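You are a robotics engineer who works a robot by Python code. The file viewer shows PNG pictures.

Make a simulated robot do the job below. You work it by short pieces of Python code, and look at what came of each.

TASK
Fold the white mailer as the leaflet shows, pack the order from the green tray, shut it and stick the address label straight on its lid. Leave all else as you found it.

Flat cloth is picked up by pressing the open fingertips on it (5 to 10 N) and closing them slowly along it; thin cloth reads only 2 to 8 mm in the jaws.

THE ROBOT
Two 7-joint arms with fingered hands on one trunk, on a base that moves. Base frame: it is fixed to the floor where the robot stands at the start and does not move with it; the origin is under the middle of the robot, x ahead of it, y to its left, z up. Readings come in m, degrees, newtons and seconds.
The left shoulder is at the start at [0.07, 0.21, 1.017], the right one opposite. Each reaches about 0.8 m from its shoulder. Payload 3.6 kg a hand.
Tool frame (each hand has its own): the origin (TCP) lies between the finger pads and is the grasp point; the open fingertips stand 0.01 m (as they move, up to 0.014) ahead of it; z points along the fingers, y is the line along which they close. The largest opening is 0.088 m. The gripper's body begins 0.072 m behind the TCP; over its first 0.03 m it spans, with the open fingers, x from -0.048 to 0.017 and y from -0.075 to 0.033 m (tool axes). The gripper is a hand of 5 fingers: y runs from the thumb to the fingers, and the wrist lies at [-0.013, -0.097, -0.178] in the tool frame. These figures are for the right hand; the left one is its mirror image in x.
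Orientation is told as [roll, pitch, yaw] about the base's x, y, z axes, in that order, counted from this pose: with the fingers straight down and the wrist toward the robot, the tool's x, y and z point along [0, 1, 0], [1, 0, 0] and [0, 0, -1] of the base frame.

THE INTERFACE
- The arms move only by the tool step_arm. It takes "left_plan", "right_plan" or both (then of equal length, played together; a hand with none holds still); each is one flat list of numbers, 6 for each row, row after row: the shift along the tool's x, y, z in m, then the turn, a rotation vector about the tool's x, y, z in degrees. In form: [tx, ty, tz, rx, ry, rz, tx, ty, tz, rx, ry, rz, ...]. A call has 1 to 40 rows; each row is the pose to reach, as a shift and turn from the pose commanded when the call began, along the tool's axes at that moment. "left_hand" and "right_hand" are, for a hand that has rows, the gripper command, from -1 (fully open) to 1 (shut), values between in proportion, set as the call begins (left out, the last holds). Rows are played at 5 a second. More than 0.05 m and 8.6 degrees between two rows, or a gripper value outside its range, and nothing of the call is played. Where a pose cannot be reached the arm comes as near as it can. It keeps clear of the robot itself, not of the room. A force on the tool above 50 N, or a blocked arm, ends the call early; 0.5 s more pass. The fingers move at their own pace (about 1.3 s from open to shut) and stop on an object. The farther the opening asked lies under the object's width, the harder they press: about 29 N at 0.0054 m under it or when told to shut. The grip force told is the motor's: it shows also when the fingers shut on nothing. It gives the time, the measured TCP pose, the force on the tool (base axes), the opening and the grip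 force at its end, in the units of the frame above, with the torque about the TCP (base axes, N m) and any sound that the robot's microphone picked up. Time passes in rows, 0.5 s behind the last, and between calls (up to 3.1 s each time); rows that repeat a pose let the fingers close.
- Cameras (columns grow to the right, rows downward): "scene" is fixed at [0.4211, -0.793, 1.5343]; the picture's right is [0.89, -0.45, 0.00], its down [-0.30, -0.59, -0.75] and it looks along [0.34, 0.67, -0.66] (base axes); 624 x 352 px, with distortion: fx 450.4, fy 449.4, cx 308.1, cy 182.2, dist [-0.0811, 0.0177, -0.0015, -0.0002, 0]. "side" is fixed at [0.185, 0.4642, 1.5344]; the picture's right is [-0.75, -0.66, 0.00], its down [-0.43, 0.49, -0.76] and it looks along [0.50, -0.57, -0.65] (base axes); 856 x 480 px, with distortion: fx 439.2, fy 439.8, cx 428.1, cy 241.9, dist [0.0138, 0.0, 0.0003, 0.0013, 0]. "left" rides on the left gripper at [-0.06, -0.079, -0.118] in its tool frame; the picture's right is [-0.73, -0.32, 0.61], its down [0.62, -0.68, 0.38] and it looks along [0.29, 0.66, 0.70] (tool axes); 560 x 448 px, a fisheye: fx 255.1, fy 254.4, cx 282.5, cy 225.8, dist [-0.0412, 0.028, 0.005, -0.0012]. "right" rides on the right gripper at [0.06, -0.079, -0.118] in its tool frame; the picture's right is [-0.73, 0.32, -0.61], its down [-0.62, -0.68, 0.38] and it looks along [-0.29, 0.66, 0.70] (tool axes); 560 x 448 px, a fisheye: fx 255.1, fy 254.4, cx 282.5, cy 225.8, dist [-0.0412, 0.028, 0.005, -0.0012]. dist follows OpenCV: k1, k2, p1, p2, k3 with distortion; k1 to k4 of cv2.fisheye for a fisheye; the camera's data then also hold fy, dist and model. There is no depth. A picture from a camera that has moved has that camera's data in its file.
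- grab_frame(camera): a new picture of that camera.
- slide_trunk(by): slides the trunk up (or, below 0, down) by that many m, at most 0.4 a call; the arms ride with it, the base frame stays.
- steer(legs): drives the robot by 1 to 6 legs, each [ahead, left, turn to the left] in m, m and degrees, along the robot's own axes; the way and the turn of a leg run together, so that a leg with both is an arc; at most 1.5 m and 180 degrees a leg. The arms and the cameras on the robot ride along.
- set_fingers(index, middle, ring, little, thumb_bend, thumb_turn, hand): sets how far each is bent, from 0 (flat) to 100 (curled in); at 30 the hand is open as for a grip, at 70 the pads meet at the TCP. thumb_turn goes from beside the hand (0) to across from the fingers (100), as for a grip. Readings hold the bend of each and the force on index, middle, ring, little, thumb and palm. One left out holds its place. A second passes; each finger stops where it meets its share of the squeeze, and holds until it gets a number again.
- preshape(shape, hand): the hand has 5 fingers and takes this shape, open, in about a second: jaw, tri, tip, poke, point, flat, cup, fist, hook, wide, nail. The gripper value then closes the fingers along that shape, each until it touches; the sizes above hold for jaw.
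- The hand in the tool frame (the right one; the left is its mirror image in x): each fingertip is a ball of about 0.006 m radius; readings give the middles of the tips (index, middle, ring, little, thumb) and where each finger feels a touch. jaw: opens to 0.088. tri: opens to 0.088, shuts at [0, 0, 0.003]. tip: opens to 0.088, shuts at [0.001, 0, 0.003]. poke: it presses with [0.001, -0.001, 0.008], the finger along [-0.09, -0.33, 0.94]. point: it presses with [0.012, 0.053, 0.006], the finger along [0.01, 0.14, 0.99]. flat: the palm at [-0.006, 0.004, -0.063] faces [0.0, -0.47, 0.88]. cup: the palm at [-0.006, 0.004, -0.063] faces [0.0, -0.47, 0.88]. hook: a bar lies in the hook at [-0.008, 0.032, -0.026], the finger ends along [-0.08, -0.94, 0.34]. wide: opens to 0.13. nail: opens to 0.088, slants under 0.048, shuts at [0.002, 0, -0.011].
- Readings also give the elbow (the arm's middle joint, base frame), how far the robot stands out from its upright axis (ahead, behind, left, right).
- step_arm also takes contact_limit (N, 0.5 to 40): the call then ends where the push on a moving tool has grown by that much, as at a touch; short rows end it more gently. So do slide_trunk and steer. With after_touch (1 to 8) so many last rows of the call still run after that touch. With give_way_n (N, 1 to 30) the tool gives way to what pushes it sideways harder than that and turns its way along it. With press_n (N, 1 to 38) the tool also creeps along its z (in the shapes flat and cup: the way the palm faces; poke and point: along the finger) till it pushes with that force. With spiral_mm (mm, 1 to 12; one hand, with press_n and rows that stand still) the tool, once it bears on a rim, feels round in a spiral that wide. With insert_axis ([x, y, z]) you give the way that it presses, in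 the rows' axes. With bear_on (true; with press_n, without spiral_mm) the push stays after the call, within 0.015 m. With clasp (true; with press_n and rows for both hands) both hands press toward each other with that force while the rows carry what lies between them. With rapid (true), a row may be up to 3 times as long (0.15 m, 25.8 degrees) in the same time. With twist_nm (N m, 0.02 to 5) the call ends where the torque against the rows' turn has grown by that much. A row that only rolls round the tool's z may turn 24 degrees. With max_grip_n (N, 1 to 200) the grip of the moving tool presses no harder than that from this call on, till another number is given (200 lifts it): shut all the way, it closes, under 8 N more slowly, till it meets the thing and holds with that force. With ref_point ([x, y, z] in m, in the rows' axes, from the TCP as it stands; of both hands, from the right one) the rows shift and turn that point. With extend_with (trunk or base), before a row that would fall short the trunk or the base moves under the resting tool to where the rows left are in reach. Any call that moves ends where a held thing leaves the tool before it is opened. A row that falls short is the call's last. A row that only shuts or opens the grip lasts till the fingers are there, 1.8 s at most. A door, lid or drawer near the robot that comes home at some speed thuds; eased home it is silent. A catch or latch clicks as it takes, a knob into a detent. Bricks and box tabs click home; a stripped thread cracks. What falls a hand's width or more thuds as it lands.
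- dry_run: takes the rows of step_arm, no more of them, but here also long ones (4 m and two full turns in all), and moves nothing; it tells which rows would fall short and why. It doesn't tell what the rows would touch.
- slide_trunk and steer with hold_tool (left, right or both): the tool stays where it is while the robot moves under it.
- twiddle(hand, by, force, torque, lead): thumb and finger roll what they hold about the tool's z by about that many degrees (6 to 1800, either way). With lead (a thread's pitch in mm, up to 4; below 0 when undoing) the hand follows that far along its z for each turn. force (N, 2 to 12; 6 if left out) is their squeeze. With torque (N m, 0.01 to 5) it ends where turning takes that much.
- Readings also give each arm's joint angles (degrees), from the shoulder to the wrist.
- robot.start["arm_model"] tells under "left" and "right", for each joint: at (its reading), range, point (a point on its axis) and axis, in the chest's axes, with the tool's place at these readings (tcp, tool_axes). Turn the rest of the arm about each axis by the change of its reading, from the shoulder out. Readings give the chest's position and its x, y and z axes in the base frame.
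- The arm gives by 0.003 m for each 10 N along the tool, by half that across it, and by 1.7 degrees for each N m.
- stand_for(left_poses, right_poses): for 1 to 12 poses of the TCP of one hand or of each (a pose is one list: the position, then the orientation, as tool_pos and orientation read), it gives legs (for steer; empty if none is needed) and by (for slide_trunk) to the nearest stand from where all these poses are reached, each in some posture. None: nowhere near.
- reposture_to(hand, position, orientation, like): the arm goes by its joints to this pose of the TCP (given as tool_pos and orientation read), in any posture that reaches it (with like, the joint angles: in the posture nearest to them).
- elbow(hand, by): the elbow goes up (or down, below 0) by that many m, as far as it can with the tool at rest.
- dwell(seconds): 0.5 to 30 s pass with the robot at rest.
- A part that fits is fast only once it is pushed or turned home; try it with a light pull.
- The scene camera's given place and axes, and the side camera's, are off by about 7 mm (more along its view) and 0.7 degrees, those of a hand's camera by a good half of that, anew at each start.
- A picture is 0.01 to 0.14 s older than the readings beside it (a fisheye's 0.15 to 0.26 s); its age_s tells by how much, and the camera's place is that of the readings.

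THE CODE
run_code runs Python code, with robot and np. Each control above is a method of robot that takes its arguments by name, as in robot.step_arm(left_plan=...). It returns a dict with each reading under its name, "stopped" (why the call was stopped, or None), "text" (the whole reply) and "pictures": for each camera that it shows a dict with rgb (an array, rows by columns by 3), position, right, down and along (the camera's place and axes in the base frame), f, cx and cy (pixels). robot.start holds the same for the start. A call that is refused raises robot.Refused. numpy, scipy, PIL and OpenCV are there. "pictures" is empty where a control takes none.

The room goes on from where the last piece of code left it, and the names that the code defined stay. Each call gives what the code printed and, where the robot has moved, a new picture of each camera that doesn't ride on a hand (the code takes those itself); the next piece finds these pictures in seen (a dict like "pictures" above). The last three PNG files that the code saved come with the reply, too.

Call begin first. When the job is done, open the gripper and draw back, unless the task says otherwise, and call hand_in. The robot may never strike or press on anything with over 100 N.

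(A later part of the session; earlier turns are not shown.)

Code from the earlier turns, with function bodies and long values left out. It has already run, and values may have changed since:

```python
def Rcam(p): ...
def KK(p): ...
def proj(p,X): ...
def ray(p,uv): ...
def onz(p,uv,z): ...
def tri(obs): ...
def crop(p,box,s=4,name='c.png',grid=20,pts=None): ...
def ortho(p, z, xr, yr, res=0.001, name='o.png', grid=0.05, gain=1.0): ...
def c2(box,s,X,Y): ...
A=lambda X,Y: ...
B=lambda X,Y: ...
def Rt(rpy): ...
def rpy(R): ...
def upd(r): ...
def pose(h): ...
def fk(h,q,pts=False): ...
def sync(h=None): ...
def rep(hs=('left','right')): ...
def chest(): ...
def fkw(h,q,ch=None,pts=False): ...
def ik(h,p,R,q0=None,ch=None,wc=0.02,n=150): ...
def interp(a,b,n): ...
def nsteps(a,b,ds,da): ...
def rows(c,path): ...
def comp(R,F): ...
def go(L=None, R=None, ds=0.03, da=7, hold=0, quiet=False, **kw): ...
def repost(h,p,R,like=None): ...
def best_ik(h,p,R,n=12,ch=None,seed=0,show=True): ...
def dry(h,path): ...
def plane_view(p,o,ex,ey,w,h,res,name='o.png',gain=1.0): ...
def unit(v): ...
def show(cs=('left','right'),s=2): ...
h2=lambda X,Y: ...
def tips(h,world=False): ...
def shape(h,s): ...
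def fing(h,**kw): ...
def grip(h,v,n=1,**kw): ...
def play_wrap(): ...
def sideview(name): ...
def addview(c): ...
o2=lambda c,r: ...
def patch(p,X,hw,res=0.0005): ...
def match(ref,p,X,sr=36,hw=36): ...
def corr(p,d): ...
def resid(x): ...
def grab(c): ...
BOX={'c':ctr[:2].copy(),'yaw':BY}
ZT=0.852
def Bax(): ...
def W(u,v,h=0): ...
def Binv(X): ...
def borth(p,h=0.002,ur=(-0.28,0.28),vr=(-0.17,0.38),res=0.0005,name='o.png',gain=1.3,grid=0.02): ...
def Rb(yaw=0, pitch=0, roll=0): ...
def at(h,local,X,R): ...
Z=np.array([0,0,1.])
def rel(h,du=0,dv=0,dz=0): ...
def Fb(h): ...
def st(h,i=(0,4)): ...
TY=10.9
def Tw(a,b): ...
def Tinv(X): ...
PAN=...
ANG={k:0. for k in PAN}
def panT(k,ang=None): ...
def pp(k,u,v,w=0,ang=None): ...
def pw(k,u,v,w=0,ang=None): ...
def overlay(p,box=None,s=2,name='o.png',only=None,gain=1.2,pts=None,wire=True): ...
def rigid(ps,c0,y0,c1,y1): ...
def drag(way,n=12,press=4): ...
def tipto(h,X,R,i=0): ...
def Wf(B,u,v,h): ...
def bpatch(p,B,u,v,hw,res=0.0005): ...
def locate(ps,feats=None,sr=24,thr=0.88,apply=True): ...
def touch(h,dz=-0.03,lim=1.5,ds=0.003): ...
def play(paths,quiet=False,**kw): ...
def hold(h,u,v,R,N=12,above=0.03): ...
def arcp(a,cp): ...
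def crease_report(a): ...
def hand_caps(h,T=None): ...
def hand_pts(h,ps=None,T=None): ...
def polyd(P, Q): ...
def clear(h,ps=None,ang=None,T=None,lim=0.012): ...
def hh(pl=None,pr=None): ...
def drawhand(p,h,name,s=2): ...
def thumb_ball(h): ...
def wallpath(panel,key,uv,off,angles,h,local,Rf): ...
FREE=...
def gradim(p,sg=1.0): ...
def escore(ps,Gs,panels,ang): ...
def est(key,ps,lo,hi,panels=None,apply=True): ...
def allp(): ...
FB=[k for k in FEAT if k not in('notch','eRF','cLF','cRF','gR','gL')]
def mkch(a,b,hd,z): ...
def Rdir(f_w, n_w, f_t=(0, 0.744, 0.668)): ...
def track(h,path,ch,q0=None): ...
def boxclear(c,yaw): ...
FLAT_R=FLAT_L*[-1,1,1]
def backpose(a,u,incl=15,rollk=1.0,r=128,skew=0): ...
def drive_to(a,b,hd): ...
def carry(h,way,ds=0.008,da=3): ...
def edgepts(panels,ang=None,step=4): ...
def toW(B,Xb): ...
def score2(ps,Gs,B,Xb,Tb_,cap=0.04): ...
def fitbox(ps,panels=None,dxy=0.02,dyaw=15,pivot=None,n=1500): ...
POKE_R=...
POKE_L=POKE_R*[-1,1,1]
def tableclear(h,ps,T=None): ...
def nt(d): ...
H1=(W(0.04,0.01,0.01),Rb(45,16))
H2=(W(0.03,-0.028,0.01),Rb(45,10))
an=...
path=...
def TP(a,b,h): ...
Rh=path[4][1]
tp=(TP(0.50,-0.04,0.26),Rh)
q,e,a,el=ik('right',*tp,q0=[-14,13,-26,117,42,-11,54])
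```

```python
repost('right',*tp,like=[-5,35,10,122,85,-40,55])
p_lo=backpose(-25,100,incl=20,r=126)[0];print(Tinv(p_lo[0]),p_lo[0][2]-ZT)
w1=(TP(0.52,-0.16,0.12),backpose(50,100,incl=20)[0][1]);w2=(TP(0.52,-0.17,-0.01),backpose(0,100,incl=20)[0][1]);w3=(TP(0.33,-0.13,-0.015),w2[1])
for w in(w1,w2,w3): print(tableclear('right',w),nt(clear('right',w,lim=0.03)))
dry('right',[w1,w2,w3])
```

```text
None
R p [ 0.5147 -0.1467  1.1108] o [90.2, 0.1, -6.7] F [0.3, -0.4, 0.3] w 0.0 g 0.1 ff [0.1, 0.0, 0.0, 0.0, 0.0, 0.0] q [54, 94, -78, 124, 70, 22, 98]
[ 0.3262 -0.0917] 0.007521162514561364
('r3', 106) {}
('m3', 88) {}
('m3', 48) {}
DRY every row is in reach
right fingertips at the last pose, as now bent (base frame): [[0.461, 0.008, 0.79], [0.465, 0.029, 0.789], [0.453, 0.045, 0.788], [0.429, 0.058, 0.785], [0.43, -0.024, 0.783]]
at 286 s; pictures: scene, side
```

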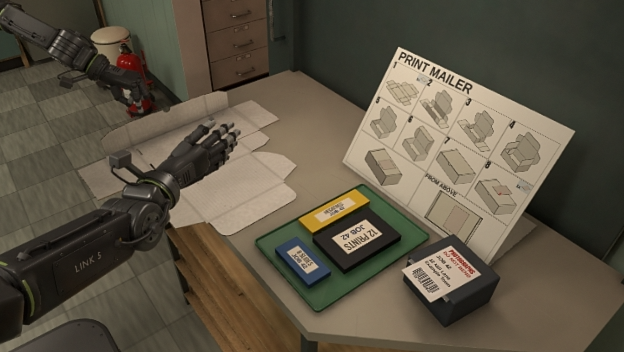

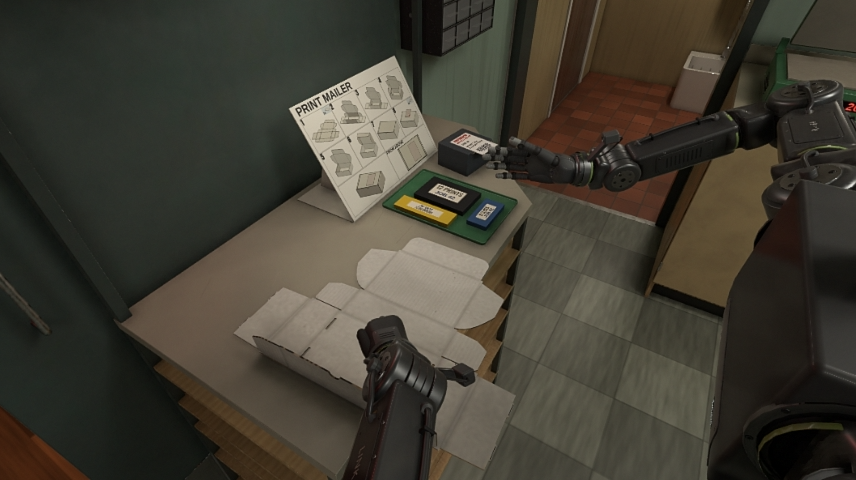

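```python
r=upd(robot.elbow(hand='right',by=-0.2));rep(['right'])
go(R=[w1,w2],ds=0.02,da=5);go(R=w3,ds=0.02,hold=1)
FLAT_R=tips('right').copy();print(FLAT_R)
ps=allp();locate(ps,FB)
hold('left',0.04,0.01,Rb(45,16),20,above=0.04)
show(['right'])
```

```text
R p [ 0.5146 -0.1464  1.1109] o [90.1, -0.1, -6.7] F [0.3, -1.1, -0.1] w 0.0 g 0.0 ff [0.1, 0.1, 0.0, 0.0, 0.0, 0.1] q [105, 96, -124, 125, 59, 15, 108]
R p [ 0.3898 -0.1922  0.8434] o [179.7, 21.9, 13.4] F [-0.1, -0.1, 0.3] w 0.0 g 0.0 ff [0.0, 0.0, 0.0, 0.0, 0.0, 0.0] q [-16, 35, -39, 79, 48, 81, 158]
R p [0.3927 0.0012 0.839 ] o [179.7, 21.9, 13.3] F [0.4, 0.3, 0.2] w 0.0 g 0.1 ff [0.1, 0.0, 0.1, 0.0, 0.1, 0.1] q [-7, 10, -43, 69, 37, 75, 145]
[[ 0.0102  0.0825 -0.021 ]
 [-0.0087  0.0889 -0.0171]
 [-0.0278  0.0821 -0.0199]
 [-0.0461  0.0634 -0.0313]
 [ 0.0338  0.0478 -0.0403]]
locate n 29 shift mm [0.5 0.2] dyaw -0.08 med res 0.69 -> [  0.5672   0.1939 -76.693 ] 
(touch stopped in row 13 )
l tips [[42.6, 10.8, 5.7]] F [ 2.1 -0.7 20.9] ff [20.5, 0.0, 0.2, 0.0, 0.0, 0.0] bend [71.0, 93.0, 95.0, 96.0, 100.0, 100.0]
at 302 s; pictures: scene, side, right.png
```

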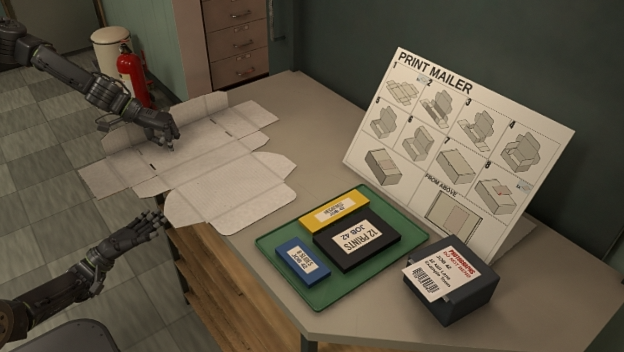

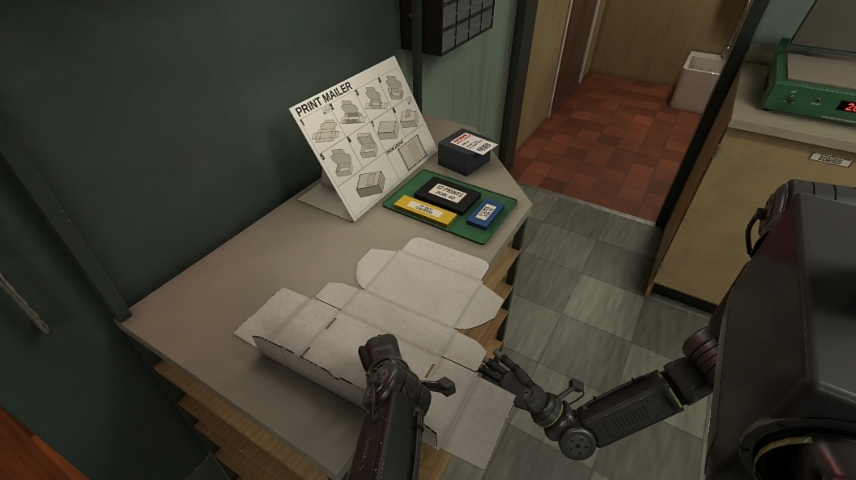

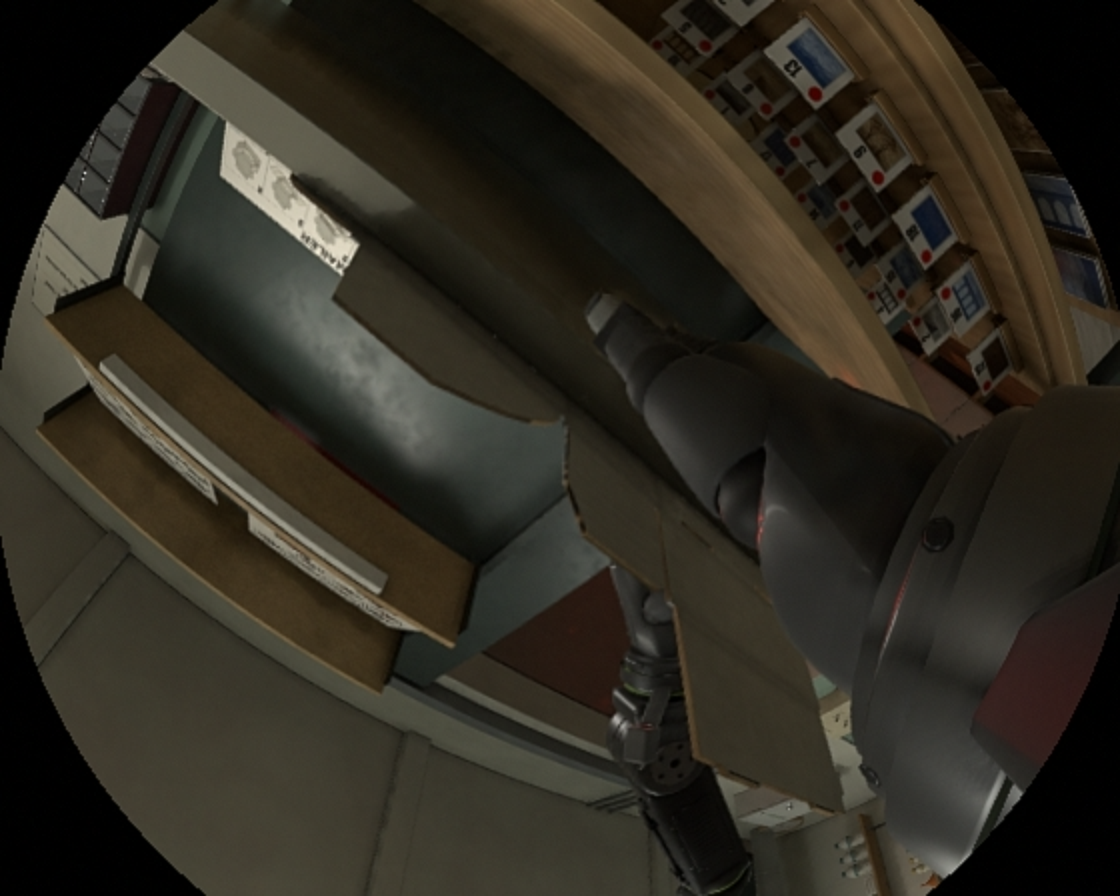

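```python
bp=lambda a,u=97,i=24,r=126:backpose(a,u,incl=i,r=r)[0]
p0=bp(0);print(tableclear('right',p0),nt(clear('right',p0)))
go(R=(p0[0]-0.012*Z,p0[1]),ds=0.01,contact_limit=4,quiet=True);st('right',[1])
go(R=[bp(a) for a in(0,10,20,30)],ds=0.006,da=4,hold=2,quiet=True);st('right',[1]);st('left',[0])
go(R=[bp(a) for a in(40,50)],ds=0.006,da=4,hold=2,quiet=True);st('right',[1]);st('left',[0])
show(['right'])
```

```text
('m3', 9) {'back/m3': 0, 'back/r3': 1, 'lid/i3': 2, 'wingR/i3': 2, 'back/i3': 3, 'eBR/r3': 3, 'back/m2': 5, 'eBR/m3': 5, 'eBR/m2': 5, 'eBR/r2': 6, 'eBR/i3': 6, 'eBR/l3': 6, 'back/r2': 7, 'wingR/t3': 7, 'back/i2': 9, 'eBR/i2': 9, 'wingR/i2': 9, 'lid/m3': 10, 'back/l3': 11}
r tips [[99.0, 128.3, -16.4]] F [-0.7  0.4 -0.7] ff [0.1, 0.0, 0.0, 0.0, 0.0, 0.0] bend [0.0, 0.0, 1.0, 0.0, 70.0, 0.0]
r tips [[96.7, 127.0, 17.3]] F [-0.1  2.1 -5.1] ff [1.5, 3.4, 1.5, 0.0, 0.1, 0.0] bend [0.0, 0.0, 0.0, 0.0, 70.0, 0.0]
l tips [[41.1, 12.2, 7.6]] F [ 1.4 -1.9 21.6] ff [21.2, 0.0, 0.0, 0.0, 0.0, 0.0] bend [71.0, 93.0, 95.0, 96.0, 100.0, 100.0]
r tips [[97.7, 114.3, 36.3]] F [-1.1  2.5 -3.9] ff [1.7, 3.3, 0.3, 0.0, 0.0, 0.0] bend [0.0, 1.0, 0.0, 0.0, 70.0, 0.0]
l tips [[42.9, 9.0, 5.2]] F [ 1.4 -0.9 19.2] ff [19.5, 0.1, 0.0, 0.0, 0.1, 0.1] bend [71.0, 93.0, 95.0, 96.0, 100.0, 100.0]
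at 311 s; pictures: scene, side, right.png
```

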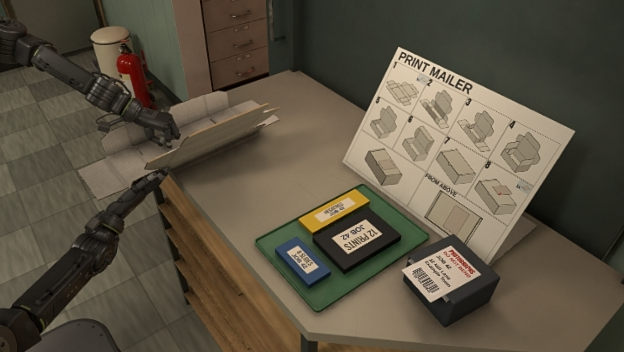

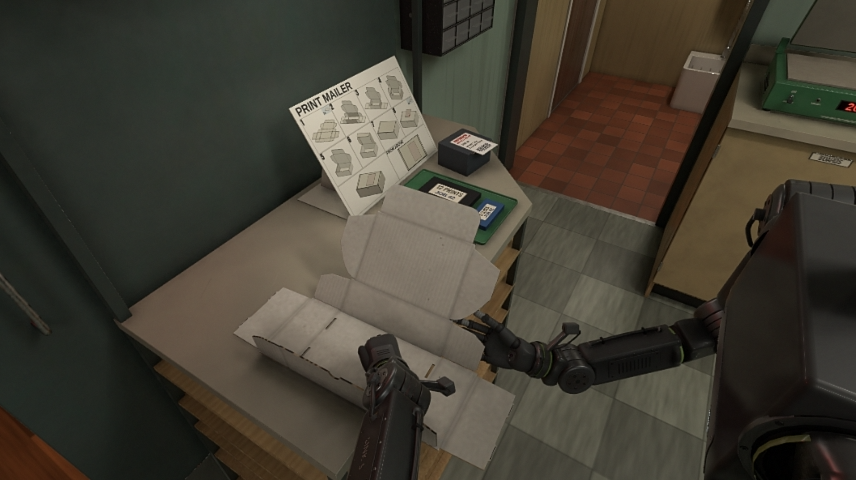

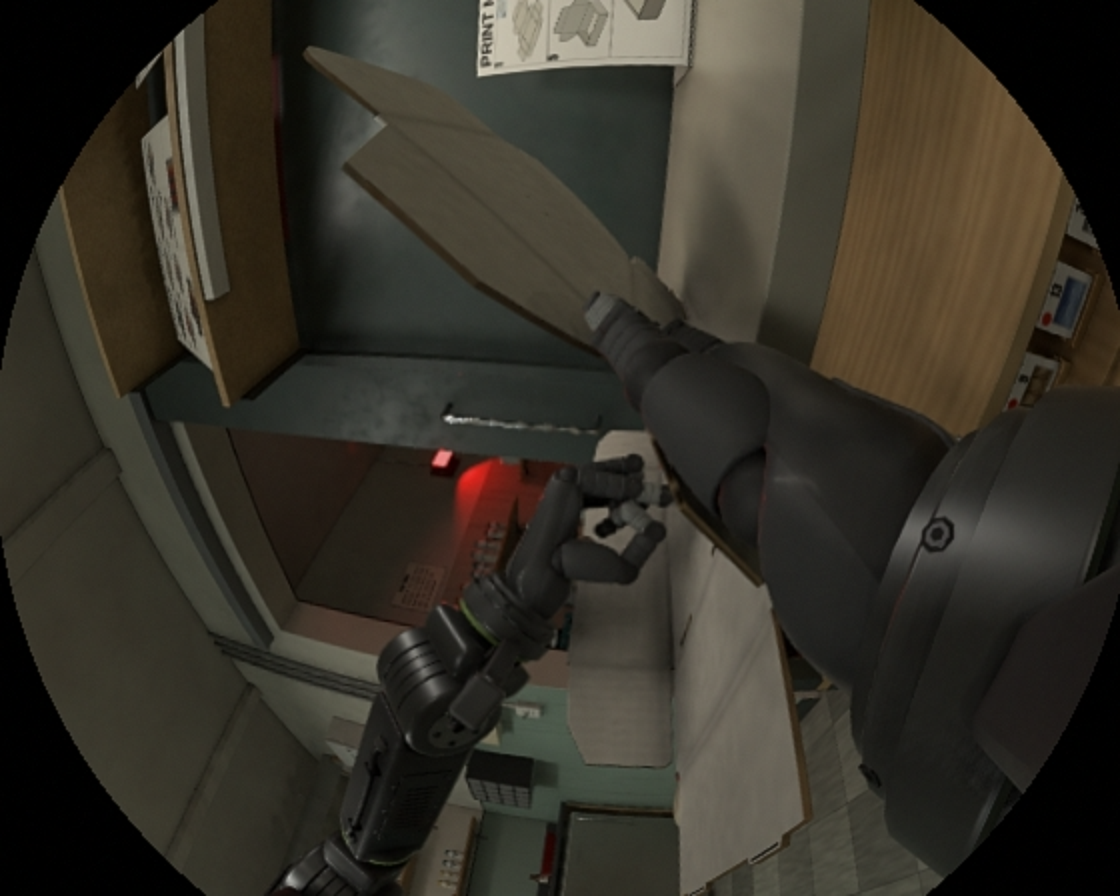

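```python
an=dict(ANG);an['back']=100;print(nt(clear('left',None,an,lim=0.02)),hh(None,bp(100)))
go(R=[bp(a) for a in(60,70,80,90,100)],ds=0.007,da=4,hold=2,quiet=True);st('right',[1]);st('left',[0])
BK=['eBL','eBR','wingL','wingR','tuck']
est('back',allp(),80,110,BK)
go(R=[bp(a) for a in(90,75,60,48)],ds=0.012,da=6,hold=2,quiet=True);st('right',[1])
ps=allp();est('back',ps,40,90,BK);overlay(ps[3],(200,120,560,480),3,'a.png')
```

```text
{'base/i3': -3, 'base/t2': 9, 'base/i2': 10, 'base/t3': 10, 'front/neck': 13, 'front/palm': 15, 'front/wrist': 16, 'eFR/wrist': 18} (60, 'palm', 'm3')
r tips [[98.0, 74.5, 56.6]] F [0.9 2.8 0. ] ff [0.2, 2.3, 0.1, 0.0, 0.1, 0.0] bend [0.0, 0.0, 0.0, 0.0, 70.0, 0.0]
l tips [[42.1, 10.7, 5.8]] F [ 1.3 -2.4 19.8] ff [20.1, 0.1, 0.0, 0.0, 0.0, 0.0] bend [71.0, 93.0, 95.0, 96.0, 100.0, 100.0]
back 96.5 score 25.1 next 91.0 14.1
r tips [[96.9, 115.7, 36.9]] F [ 0.5  0.1 -0.4] ff [0.0, 0.0, 0.0, 0.1, 0.1, 0.0] bend [2.0, 1.0, 0.0, 0.0, 70.0, 0.0]
back 57.5 score 24.0 next 40.0 12.1
at 318 s; pictures: scene, side, a.png
```

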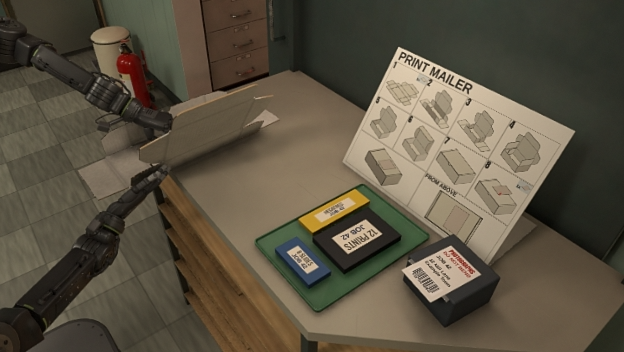

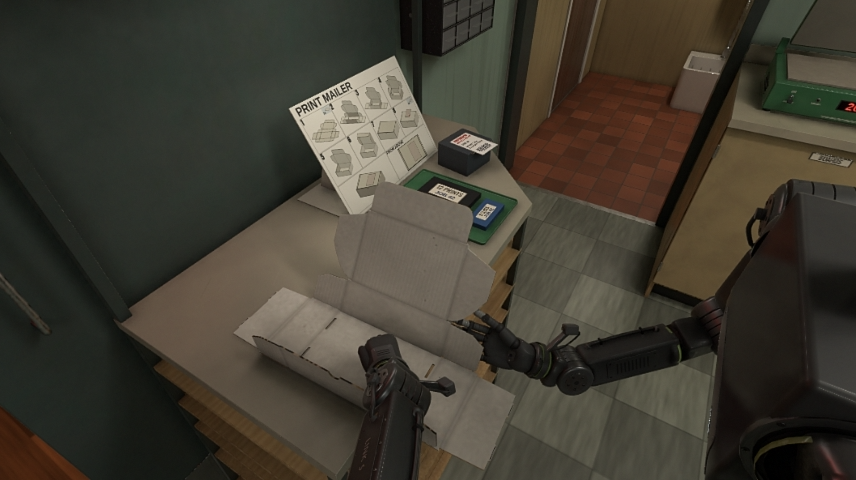

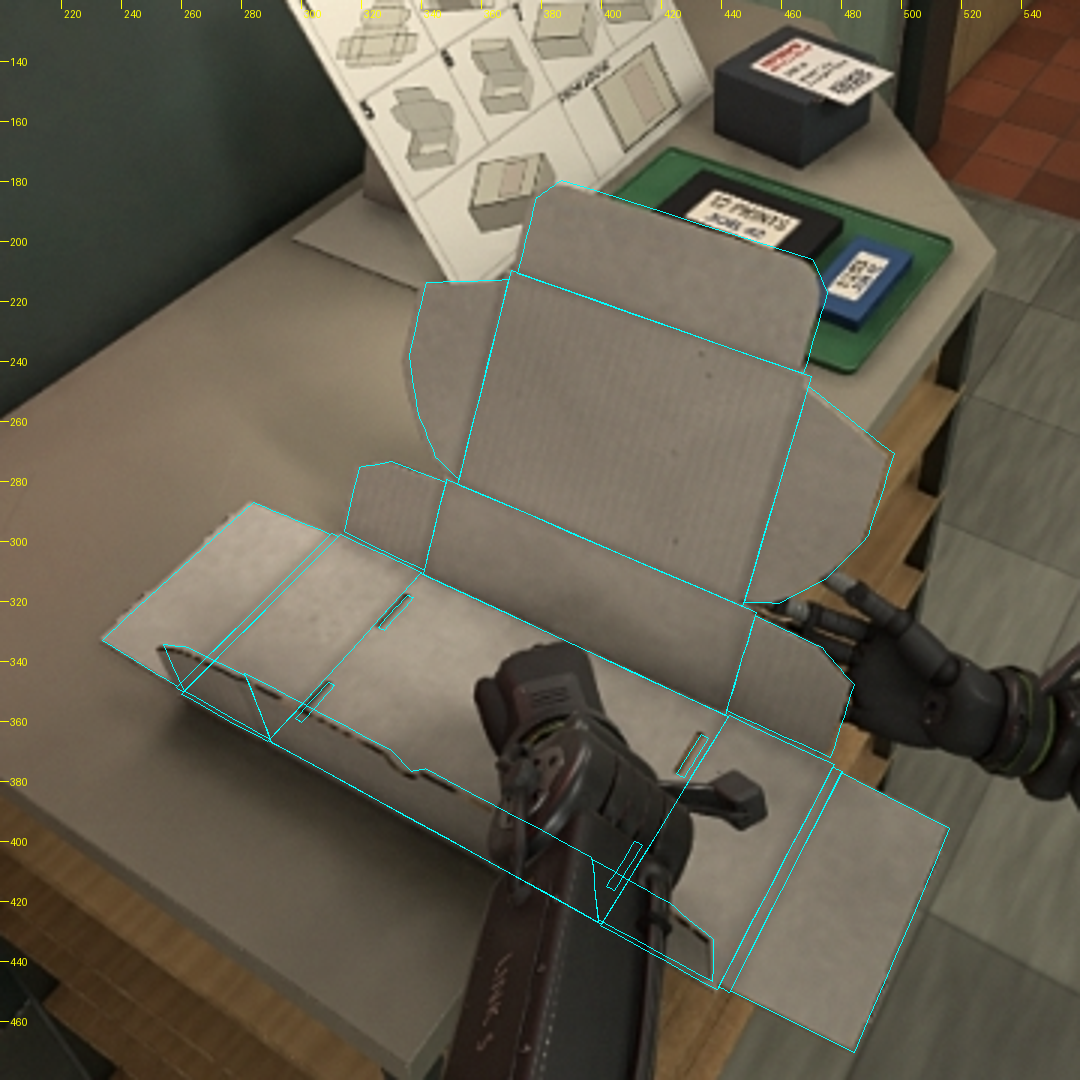

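```python
an=dict(ANG);an['back']=133;res=[]
for v in(-0.025,-0.035):
 for yaw in(10,25,40,55):
  for pit in(8,16,24):
   for roll in(-15,0,15):
    ps_=(W(0.03,v,0.01),Rb(yaw,pit,roll));c={k:x for k,x in nt(clear('left',ps_,an,POKE_L,lim=0.03)).items() if not k.startswith('base')}
    res.append((min(c.values()),v,yaw,pit,roll,list(c.items())[:3]))
res.sort(key=lambda t:-t[0])
for r_ in res[:8]:print(r_)
for a in(45,60,90,110,131):
    ps_,an=backpose(a,45,incl=30,r=126);print(a,tableclear('right',ps_),{k:x for k,x in nt(clear('right',ps_,an,lim=0.008)).items() if k[-1]!='3'},np.round(ik('right',*ps_)[0]))
```

```text
(2, -0.035, 40, 16, 15, [('front/neck', 2), ('lid/palm', 2), ('lid/wrist', 5)])
(1, -0.025, 25, 8, -15, [('lid/palm', 1), ('front/palm', 2), ('front/t1', 2)])
(0, -0.025, 25, 16, 0, [('front/t1', 0), ('lid/palm', 1), ('front/neck', 3)])
(0, -0.025, 40, 16, 0, [('lid/palm', 0), ('front/neck', 2), ('lid/i1', 4)])
(-1, -0.025, 25, 16, 15, [('lid/palm', -1), ('front/neck', 2), ('lid/i1', 3)])
(-1, -0.025, 40, 8, -15, [('front/palm', -1), ('front/t1', 3), ('front/l3', 4)])
(-1, -0.035, 25, 8, 0, [('front/t1', -1), ('lid/palm', 2), ('tuck/wrist', 5)])
(-2, -0.025, 10, 8, -15, [('lid/palm', -2), ('front/t1', 2), ('lid/i1', 3)])
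45 ('l3', -6) {'back/m2': 6, 'lid/i2': 7, 'back/i2': 8} [ 13.  28. -57.  83.  43.  50. 110.]
60 ('l2', -3) {'back/m2': 6, 'lid/i2': 7, 'back/i2': 8} [ 12.  32. -55.  92.  44.  36.  99.]
90 ('l3', 11) {'back/m2': 6, 'lid/i2': 7, 'back/i2': 8} [  5.  28. -40. 107.  33.  -1.  82.]
110 ('l3', 16) {'back/m2': 6, 'lid/i2': 7, 'back/i2': 8} [  5.  23. -38. 113.  18. -24.  79.]
131 ('l3', 18) {'back/m2': 6, 'lid/i2': 7, 'back/i2': 8} [ 10.  20. -43. 115.   4. -45.  76.]
at 318 s; pictures: none, as the robot has not moved
```

```python
an=dict(ANG);an['back']=130
H2=(W(0.04,-0.032,0.01),Rb(40,13,10));print(nt(clear('left',H2,an,POKE_L,lim=0.012)),hh(H2,bp(133,92,26)))
sync('left');go(L=rel('left',dz=0.012),quiet=True);shape('left','poke')
hold('left',0.04,-0.032,Rb(40,13,10),18,above=0.022)
go(R=[bp(a,92,26) for a in(55,70,85,100,110,118)],ds=0.008,da=5,hold=2,quiet=True);st('right',[1]);st('left',[0])
est('back',allp(),100,135,BK)
go(R=[bp(a,92,26) for a in(125,131)],ds=0.005,da=4,hold=3,quiet=True);st('right',[1]);st('left',[0])
ps=allp();est('back',ps,110,140,BK);overlay(ps[1],name='b.png')
go(R=[bp(a,92,26) for a in(120,105,90,72)],ds=0.012,da=6,hold=2,quiet=True);st('right',[1])
ps=allp();est('back',ps,60,110,BK);overlay(ps[3],(200,120,560,480),3,'a.png')
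```

```text
{'base/i3': -1, 'lid/palm': 5, 'front/neck': 6, 'front/l3': 8, 'front/t1': 9, 'lid/i1': 10, 'lid/wrist': 10, 'tuck/wrist': 11, 'wingR/wrist': 11, 'base/t2': 12, 'base/i2': 12} (50, 'palm', 'i3')
(touch stopped in row 7 ()
l tips [[38.4, -31.8, 5.0]] F [ 1.5  1.5 18.2] ff [17.7, 0.0, 0.1, 0.0, 0.0, 0.0] bend [71.0, 93.0, 95.0, 96.0, 100.0, 100.0]
r tips [[92.3, 58.4, 54.1]] F [-1.7  3.1  1.6] ff [1.2, 1.9, 0.1, 0.0, 0.0, 0.0] bend [0.0, 0.0, 0.0, 0.0, 70.0, 0.0]
l tips [[39.8, -33.1, 5.2]] F [ 1.2  2.  17.5] ff [17.3, 0.0, 0.1, 0.0, 0.1, 0.0] bend [71.0, 93.0, 95.0, 96.0, 100.0, 100.0]
back 112.5 score 26.2 next 118.0 16.1
r tips [[93.7, 48.0, 49.4]] F [-0.8  1.4  2.2] ff [2.0, 1.1, 0.0, 0.1, 0.1, 0.0] bend [0.0, 0.0, 0.0, 0.0, 70.0, 0.0]
l tips [[39.5, -32.0, 5.3]] F [ 1.1  2.  17.5] ff [17.2, 0.1, 0.1, 0.1, 0.0, 0.1] bend [71.0, 93.0, 95.0, 96.0, 100.0, 100.0]
back 124.0 score 26.0 next 129.5 14.8
r tips [[92.2, 98.5, 48.8]] F [-0.7  0.3  0.7] ff [0.0, 0.0, 0.0, 0.0, 0.0, 0.0] bend [1.0, 0.0, 0.0, 0.0, 70.0, 0.0]
back 82.5 score 26.9 next 88.0 9.3
at 335 s; pictures: scene, side, b.png, a.png
```

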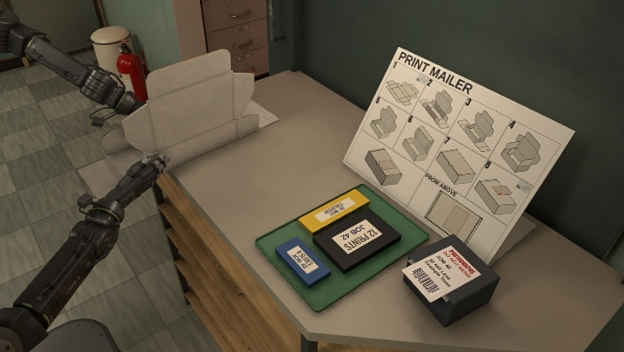

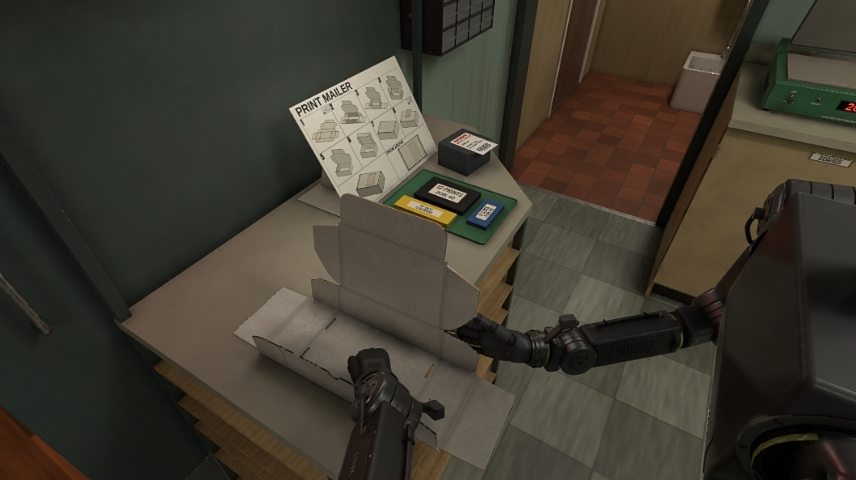

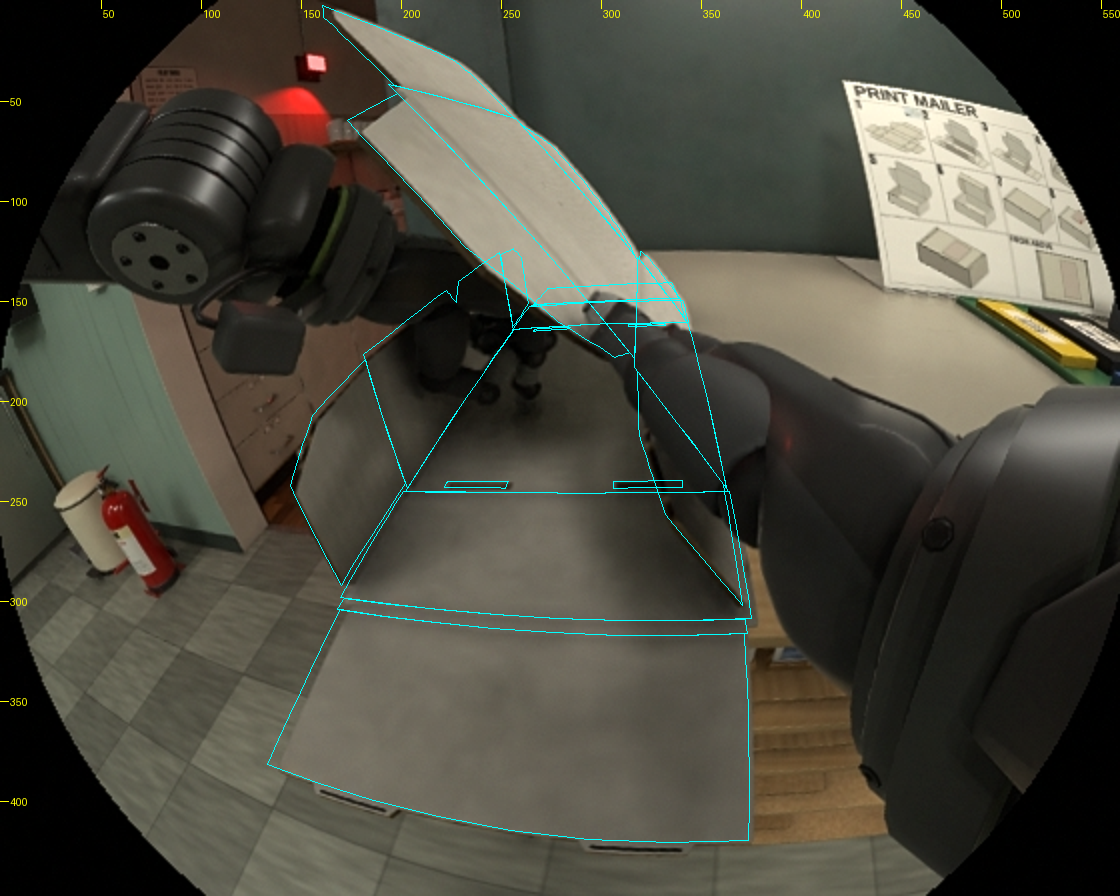

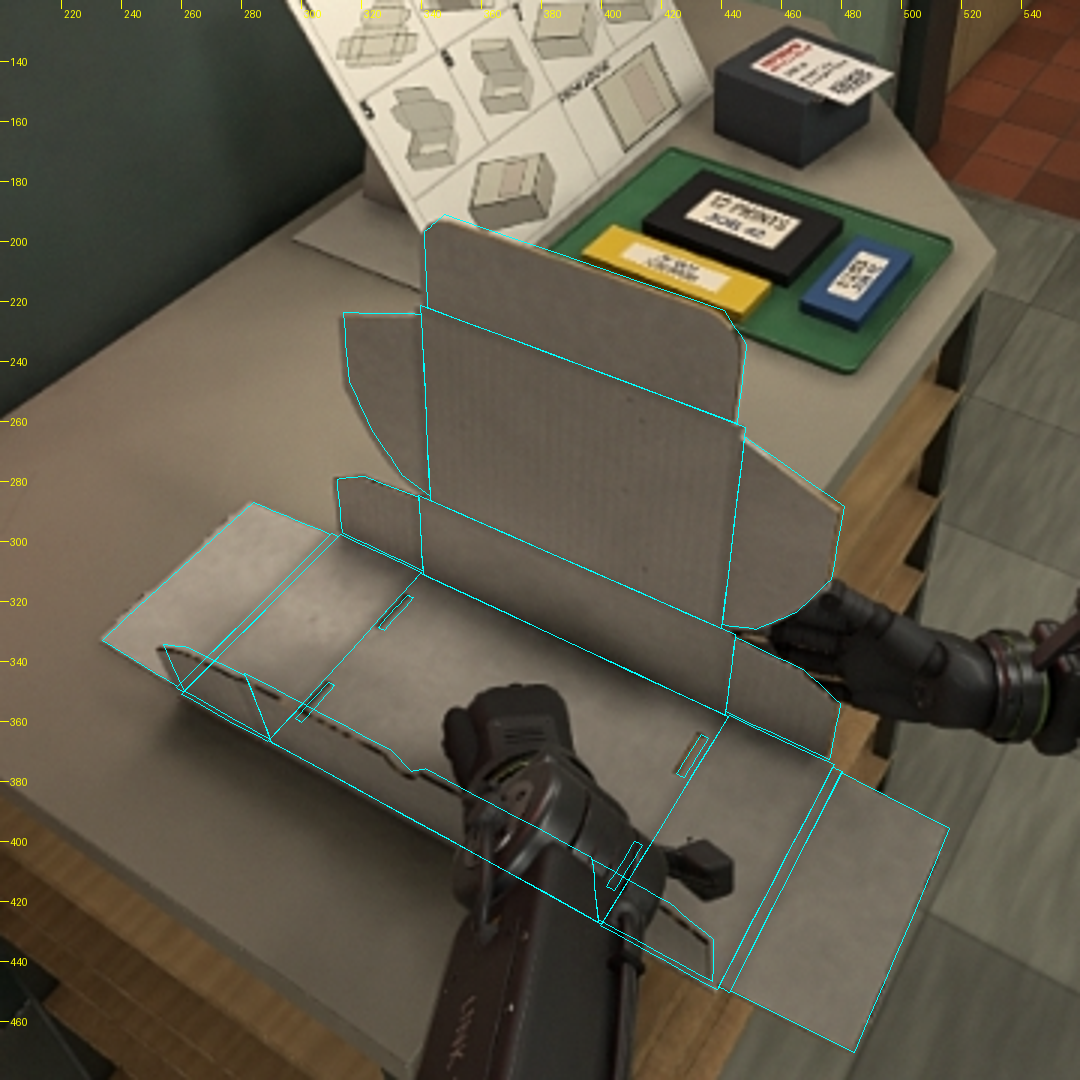

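```python
go(R=[bp(a,92,26) for a in(85,100,110,120,128,133,137)],ds=0.007,da=4,hold=3,quiet=True);st('right',[1]);st('left',[0])
ps=allp();est('back',ps,110,140,BK);overlay(ps[1],name='b.png',wire=False)
go(R=[bp(a,92,26) for a in(125,110,95,75)],ds=0.012,da=6,hold=2,quiet=True);st('right',[1])
ps=allp();est('back',ps,60,110,BK);locate(ps,['sLF','sLB','sRF','sRB','iLB','iRF'])
```

```text
r tips [[92.9, 43.2, 43.7]] F [0.8 1.2 1.4] ff [1.2, 1.3, 0.0, 0.1, 0.0, 0.1] bend [0.0, 0.0, 0.0, 0.0, 70.0, 0.0]
l tips [[39.7, -33.1, 7.9]] F [-4.5  4.  17.1] ff [17.3, 0.0, 0.0, 0.1, 0.0, 0.1] bend [72.0, 93.0, 95.0, 96.0, 100.0, 100.0]
back 128.5 score 23.2 next 122.5 16.4
r tips [[91.2, 93.8, 51.8]] F [ 0.4 -0.2  0.1] ff [0.0, 0.0, 0.0, 0.0, 0.0, 0.0] bend [0.0, 0.0, 0.0, 0.0, 70.0, 0.0]
back 96.0 score 27.8 next 90.5 13.3
locate n 2 shift mm [-1.1  1.2] dyaw -0.21 med res 0.3 -> [  0.5661   0.1951 -76.9014] ['s:iLB', 's:iLB']
at 343 s; pictures: scene, side, b.png
```

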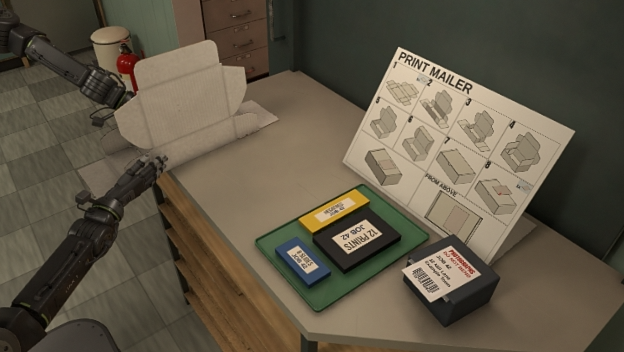

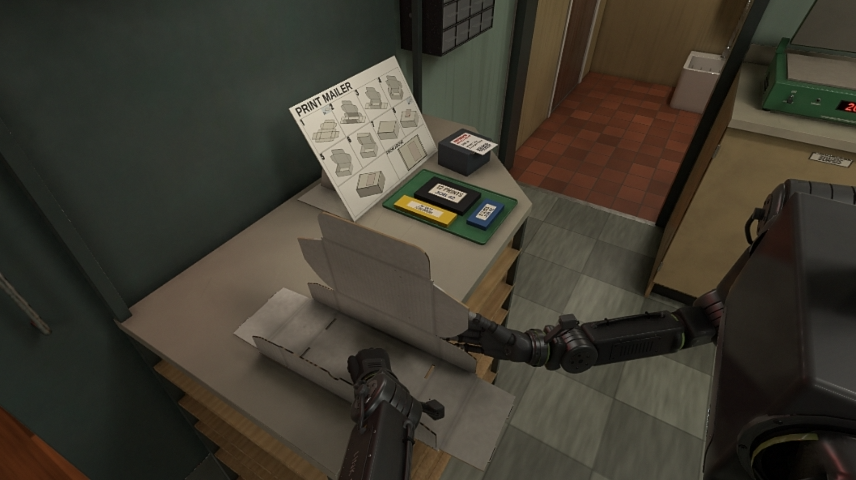

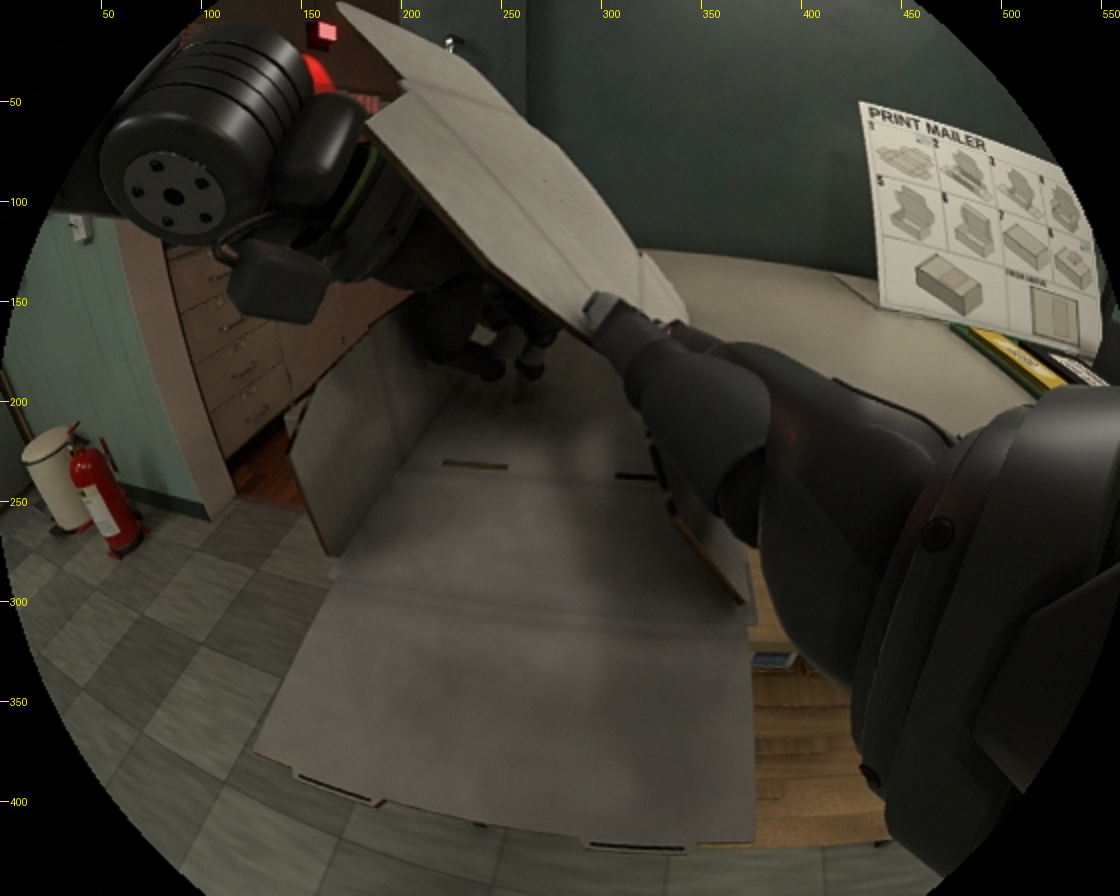

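```python
go(R=[rel('right',dv=0.05,du=0.02),(TP(0.48,-0.12,0.12),None),(TP(0.50,-0.06,0.24),None)],ds=0.025)
sync('left');go(L=rel('left',dz=0.03),quiet=True);go(L=rel('left',dz=0.06,dv=-0.01),quiet=True)
Rw=lambda yaw,pitch=0,roll=0:Rb(yaw+TY-BOX['yaw'],pitch,roll)
repost('right',TP(0.50,0.02,0.22),Rw(50,15),like=[70,60,-70,100,80,-50,-5])
shape('left','jaw');grip('left',0.1);shape('right','poke')
ps=allp();FLATP=['sideR','sideL','inR','inL']+[k for k in PAN if k.startswith('slot')]
fitbox(ps,FLATP,dxy=0.005,dyaw=2,n=200); est('front',ps,70,110,['front','eFR','eFL']); est('back',ps,60,110,BK); overlay(ps[0],name='a.png')
```

```text
R p [ 0.4948 -0.1499  1.0953] o [104.1, 3.9, -2.2] F [0.7, 0.5, -0.6] w 0.0 g 0.0 ff [0.0, 0.1, 0.0, 0.1, 0.1, 0.0] q [-41, 79, 16, 122, 50, 27, 120]
None
R p [ 0.5733 -0.1353  1.0711] o [0.3, -14.8, 60.8] F [-0.6, 0.4, -0.5] w 0.0 g 0.1 ff [0.0, 0.1, 0.1, 0.1, 0.0, 0.1] q [56, 69, -44, 105, 101, -57, -23]
fitbox [np.float64(21.8), np.float64(21.8), np.float64(21.8), np.float64(21.8), np.float64(21.8)] shift [-0.9  1.9] dyaw 1.0 -> table [0.1723 0.075 ] -75.9
front 84.5 score 16.3 next 90.0 14.0
back 95.0 score 25.0 next 89.5 13.3
at 357 s; pictures: scene, side, a.png
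```

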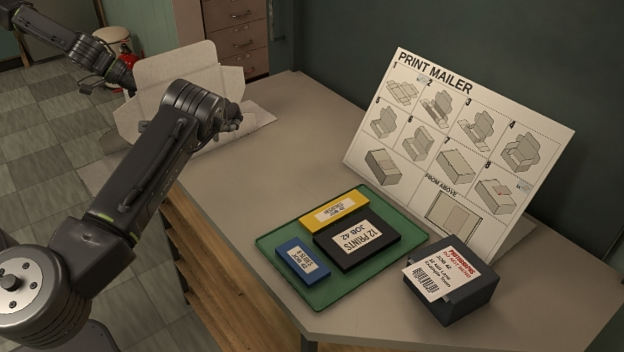

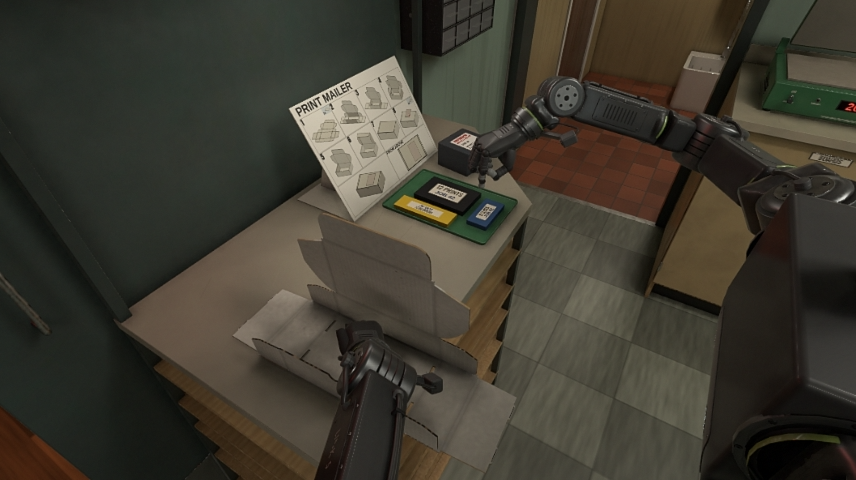

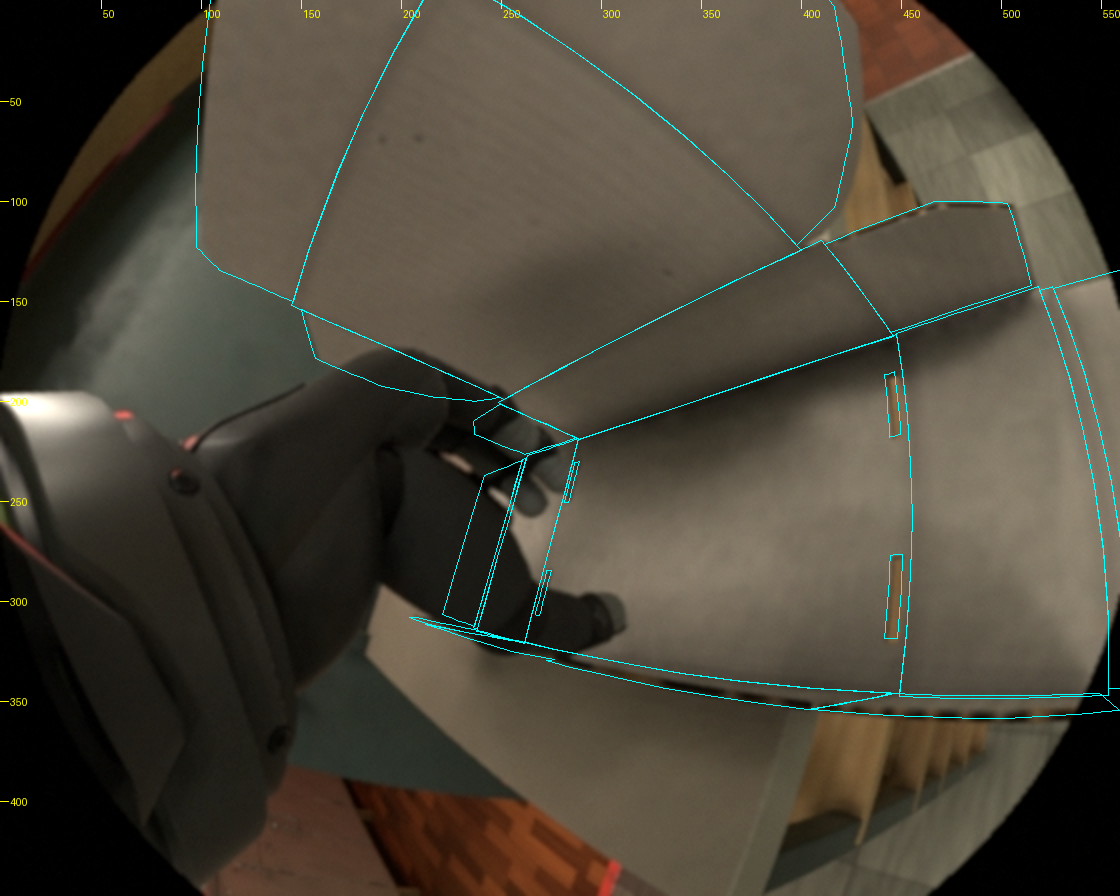

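```python
ANG['front']=87.5
shape('left','tri');grip('left',0.1)
drive_to(0.22,-0.46,11)
pinch=(pw('front',30,-124,-0.8),Rb(0,6))
go(L=(pinch[0]+0.05*Z,pinch[1]),R=(TP(0.58,0.05,0.22),None))
go(L=pinch,ds=0.01,contact_limit=4,quiet=True)
grip('left',1,4,max_grip_n=16);rep(['left']);print(tips('left')[[0,1,4]])
ALLP=list(FREE)
for tgt in [(Tw(0.19,0.12),-65),(Tw(0.20,0.15),-35)]:
    carry('left',[tgt]);ps=allp();fitbox(ps,pivot=pose('left')[0],dxy=0.008,dyaw=20,n=800);print(boxclear(BOX['c'],BOX['yaw']))
overlay(ps[1],name='b.png')
```

```text
None [0.0426, 0.0541, 11.4] [ 0.2138 -0.4652]
L p [0.5143 0.2631 0.9564] o [-0.1, -6.2, -76.1] F [-0.5, 0.0, -0.3] w 0.0392 g 0.0 ff [0.0, 0.1, 0.0, 0.1, 0.0, 0.1] q [90, 49, -103, 96, 125, -47, -58]
R p [ 0.6167 -0.2083  1.0722] o [0.1, -15.0, 60.7] F [-0.1, 0.1, 0.3] w 0.0 g 0.2 ff [0.0, 0.0, 0.0, 0.0, 0.1, 0.1] q [48, 80, -38, 95, 118, -61, -44]
L p [0.5165 0.2635 0.9066] o [-0.1, -6.1, -76.1] F [0.8, 0.4, 0.4] w 0.0002 g 16.4 ff [9.2, 6.0, 0.0, 0.0, 15.4, 0.0] q [87, 47, -107, 93, 127, -42, -63]
[[-0.0088 -0.0006  0.003 ]
 [ 0.0061  0.0028  0.0021]
 [ 0.0003 -0.0078  0.0017]]
L p [0.5526 0.2442 0.9062] o [0.1, -5.6, -65.0] F [0.6, 0.2, 0.2] w 0.0002 g 16.8 ff [9.0, 7.1, 0.1, 0.0, 16.1, 0.0] q [89, 42, -110, 91, 122, -34, -48]
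fitbox [np.float64(21.9), np.float64(21.9), np.float64(21.9), np.float64(21.9), np.float64(21.9)] shift [-11.4  -4.2] dyaw -9.6 -> table [0.192 0.108] -74.6
({'tray': 303, 'leaf': 241, 'wall': 183, 'post': 182}, array([0.277, 0.115]))
L p [0.5677 0.1993 0.9051] o [0.2, -5.6, -25.6] F [-0.1, 0.1, 2.1] w 0.0002 g 15.7 ff [5.8, 11.7, 0.0, 0.0, 17.7, 0.0] q [89, 36, -112, 105, 45, -38, 58]
fitbox [np.float64(19.5), np.float64(19.5), np.float64(19.5), np.float64(19.5), np.float64(19.5)] shift [ -4.4 -21.8] dyaw -14.8 -> table [0.2206 0.1416] -49.8
({'tray': 193, 'leaf': 262, 'wall': 154, 'post': 171}, array([0.295, 0.183]))
at 373 s; pictures: scene, side, b.png
```

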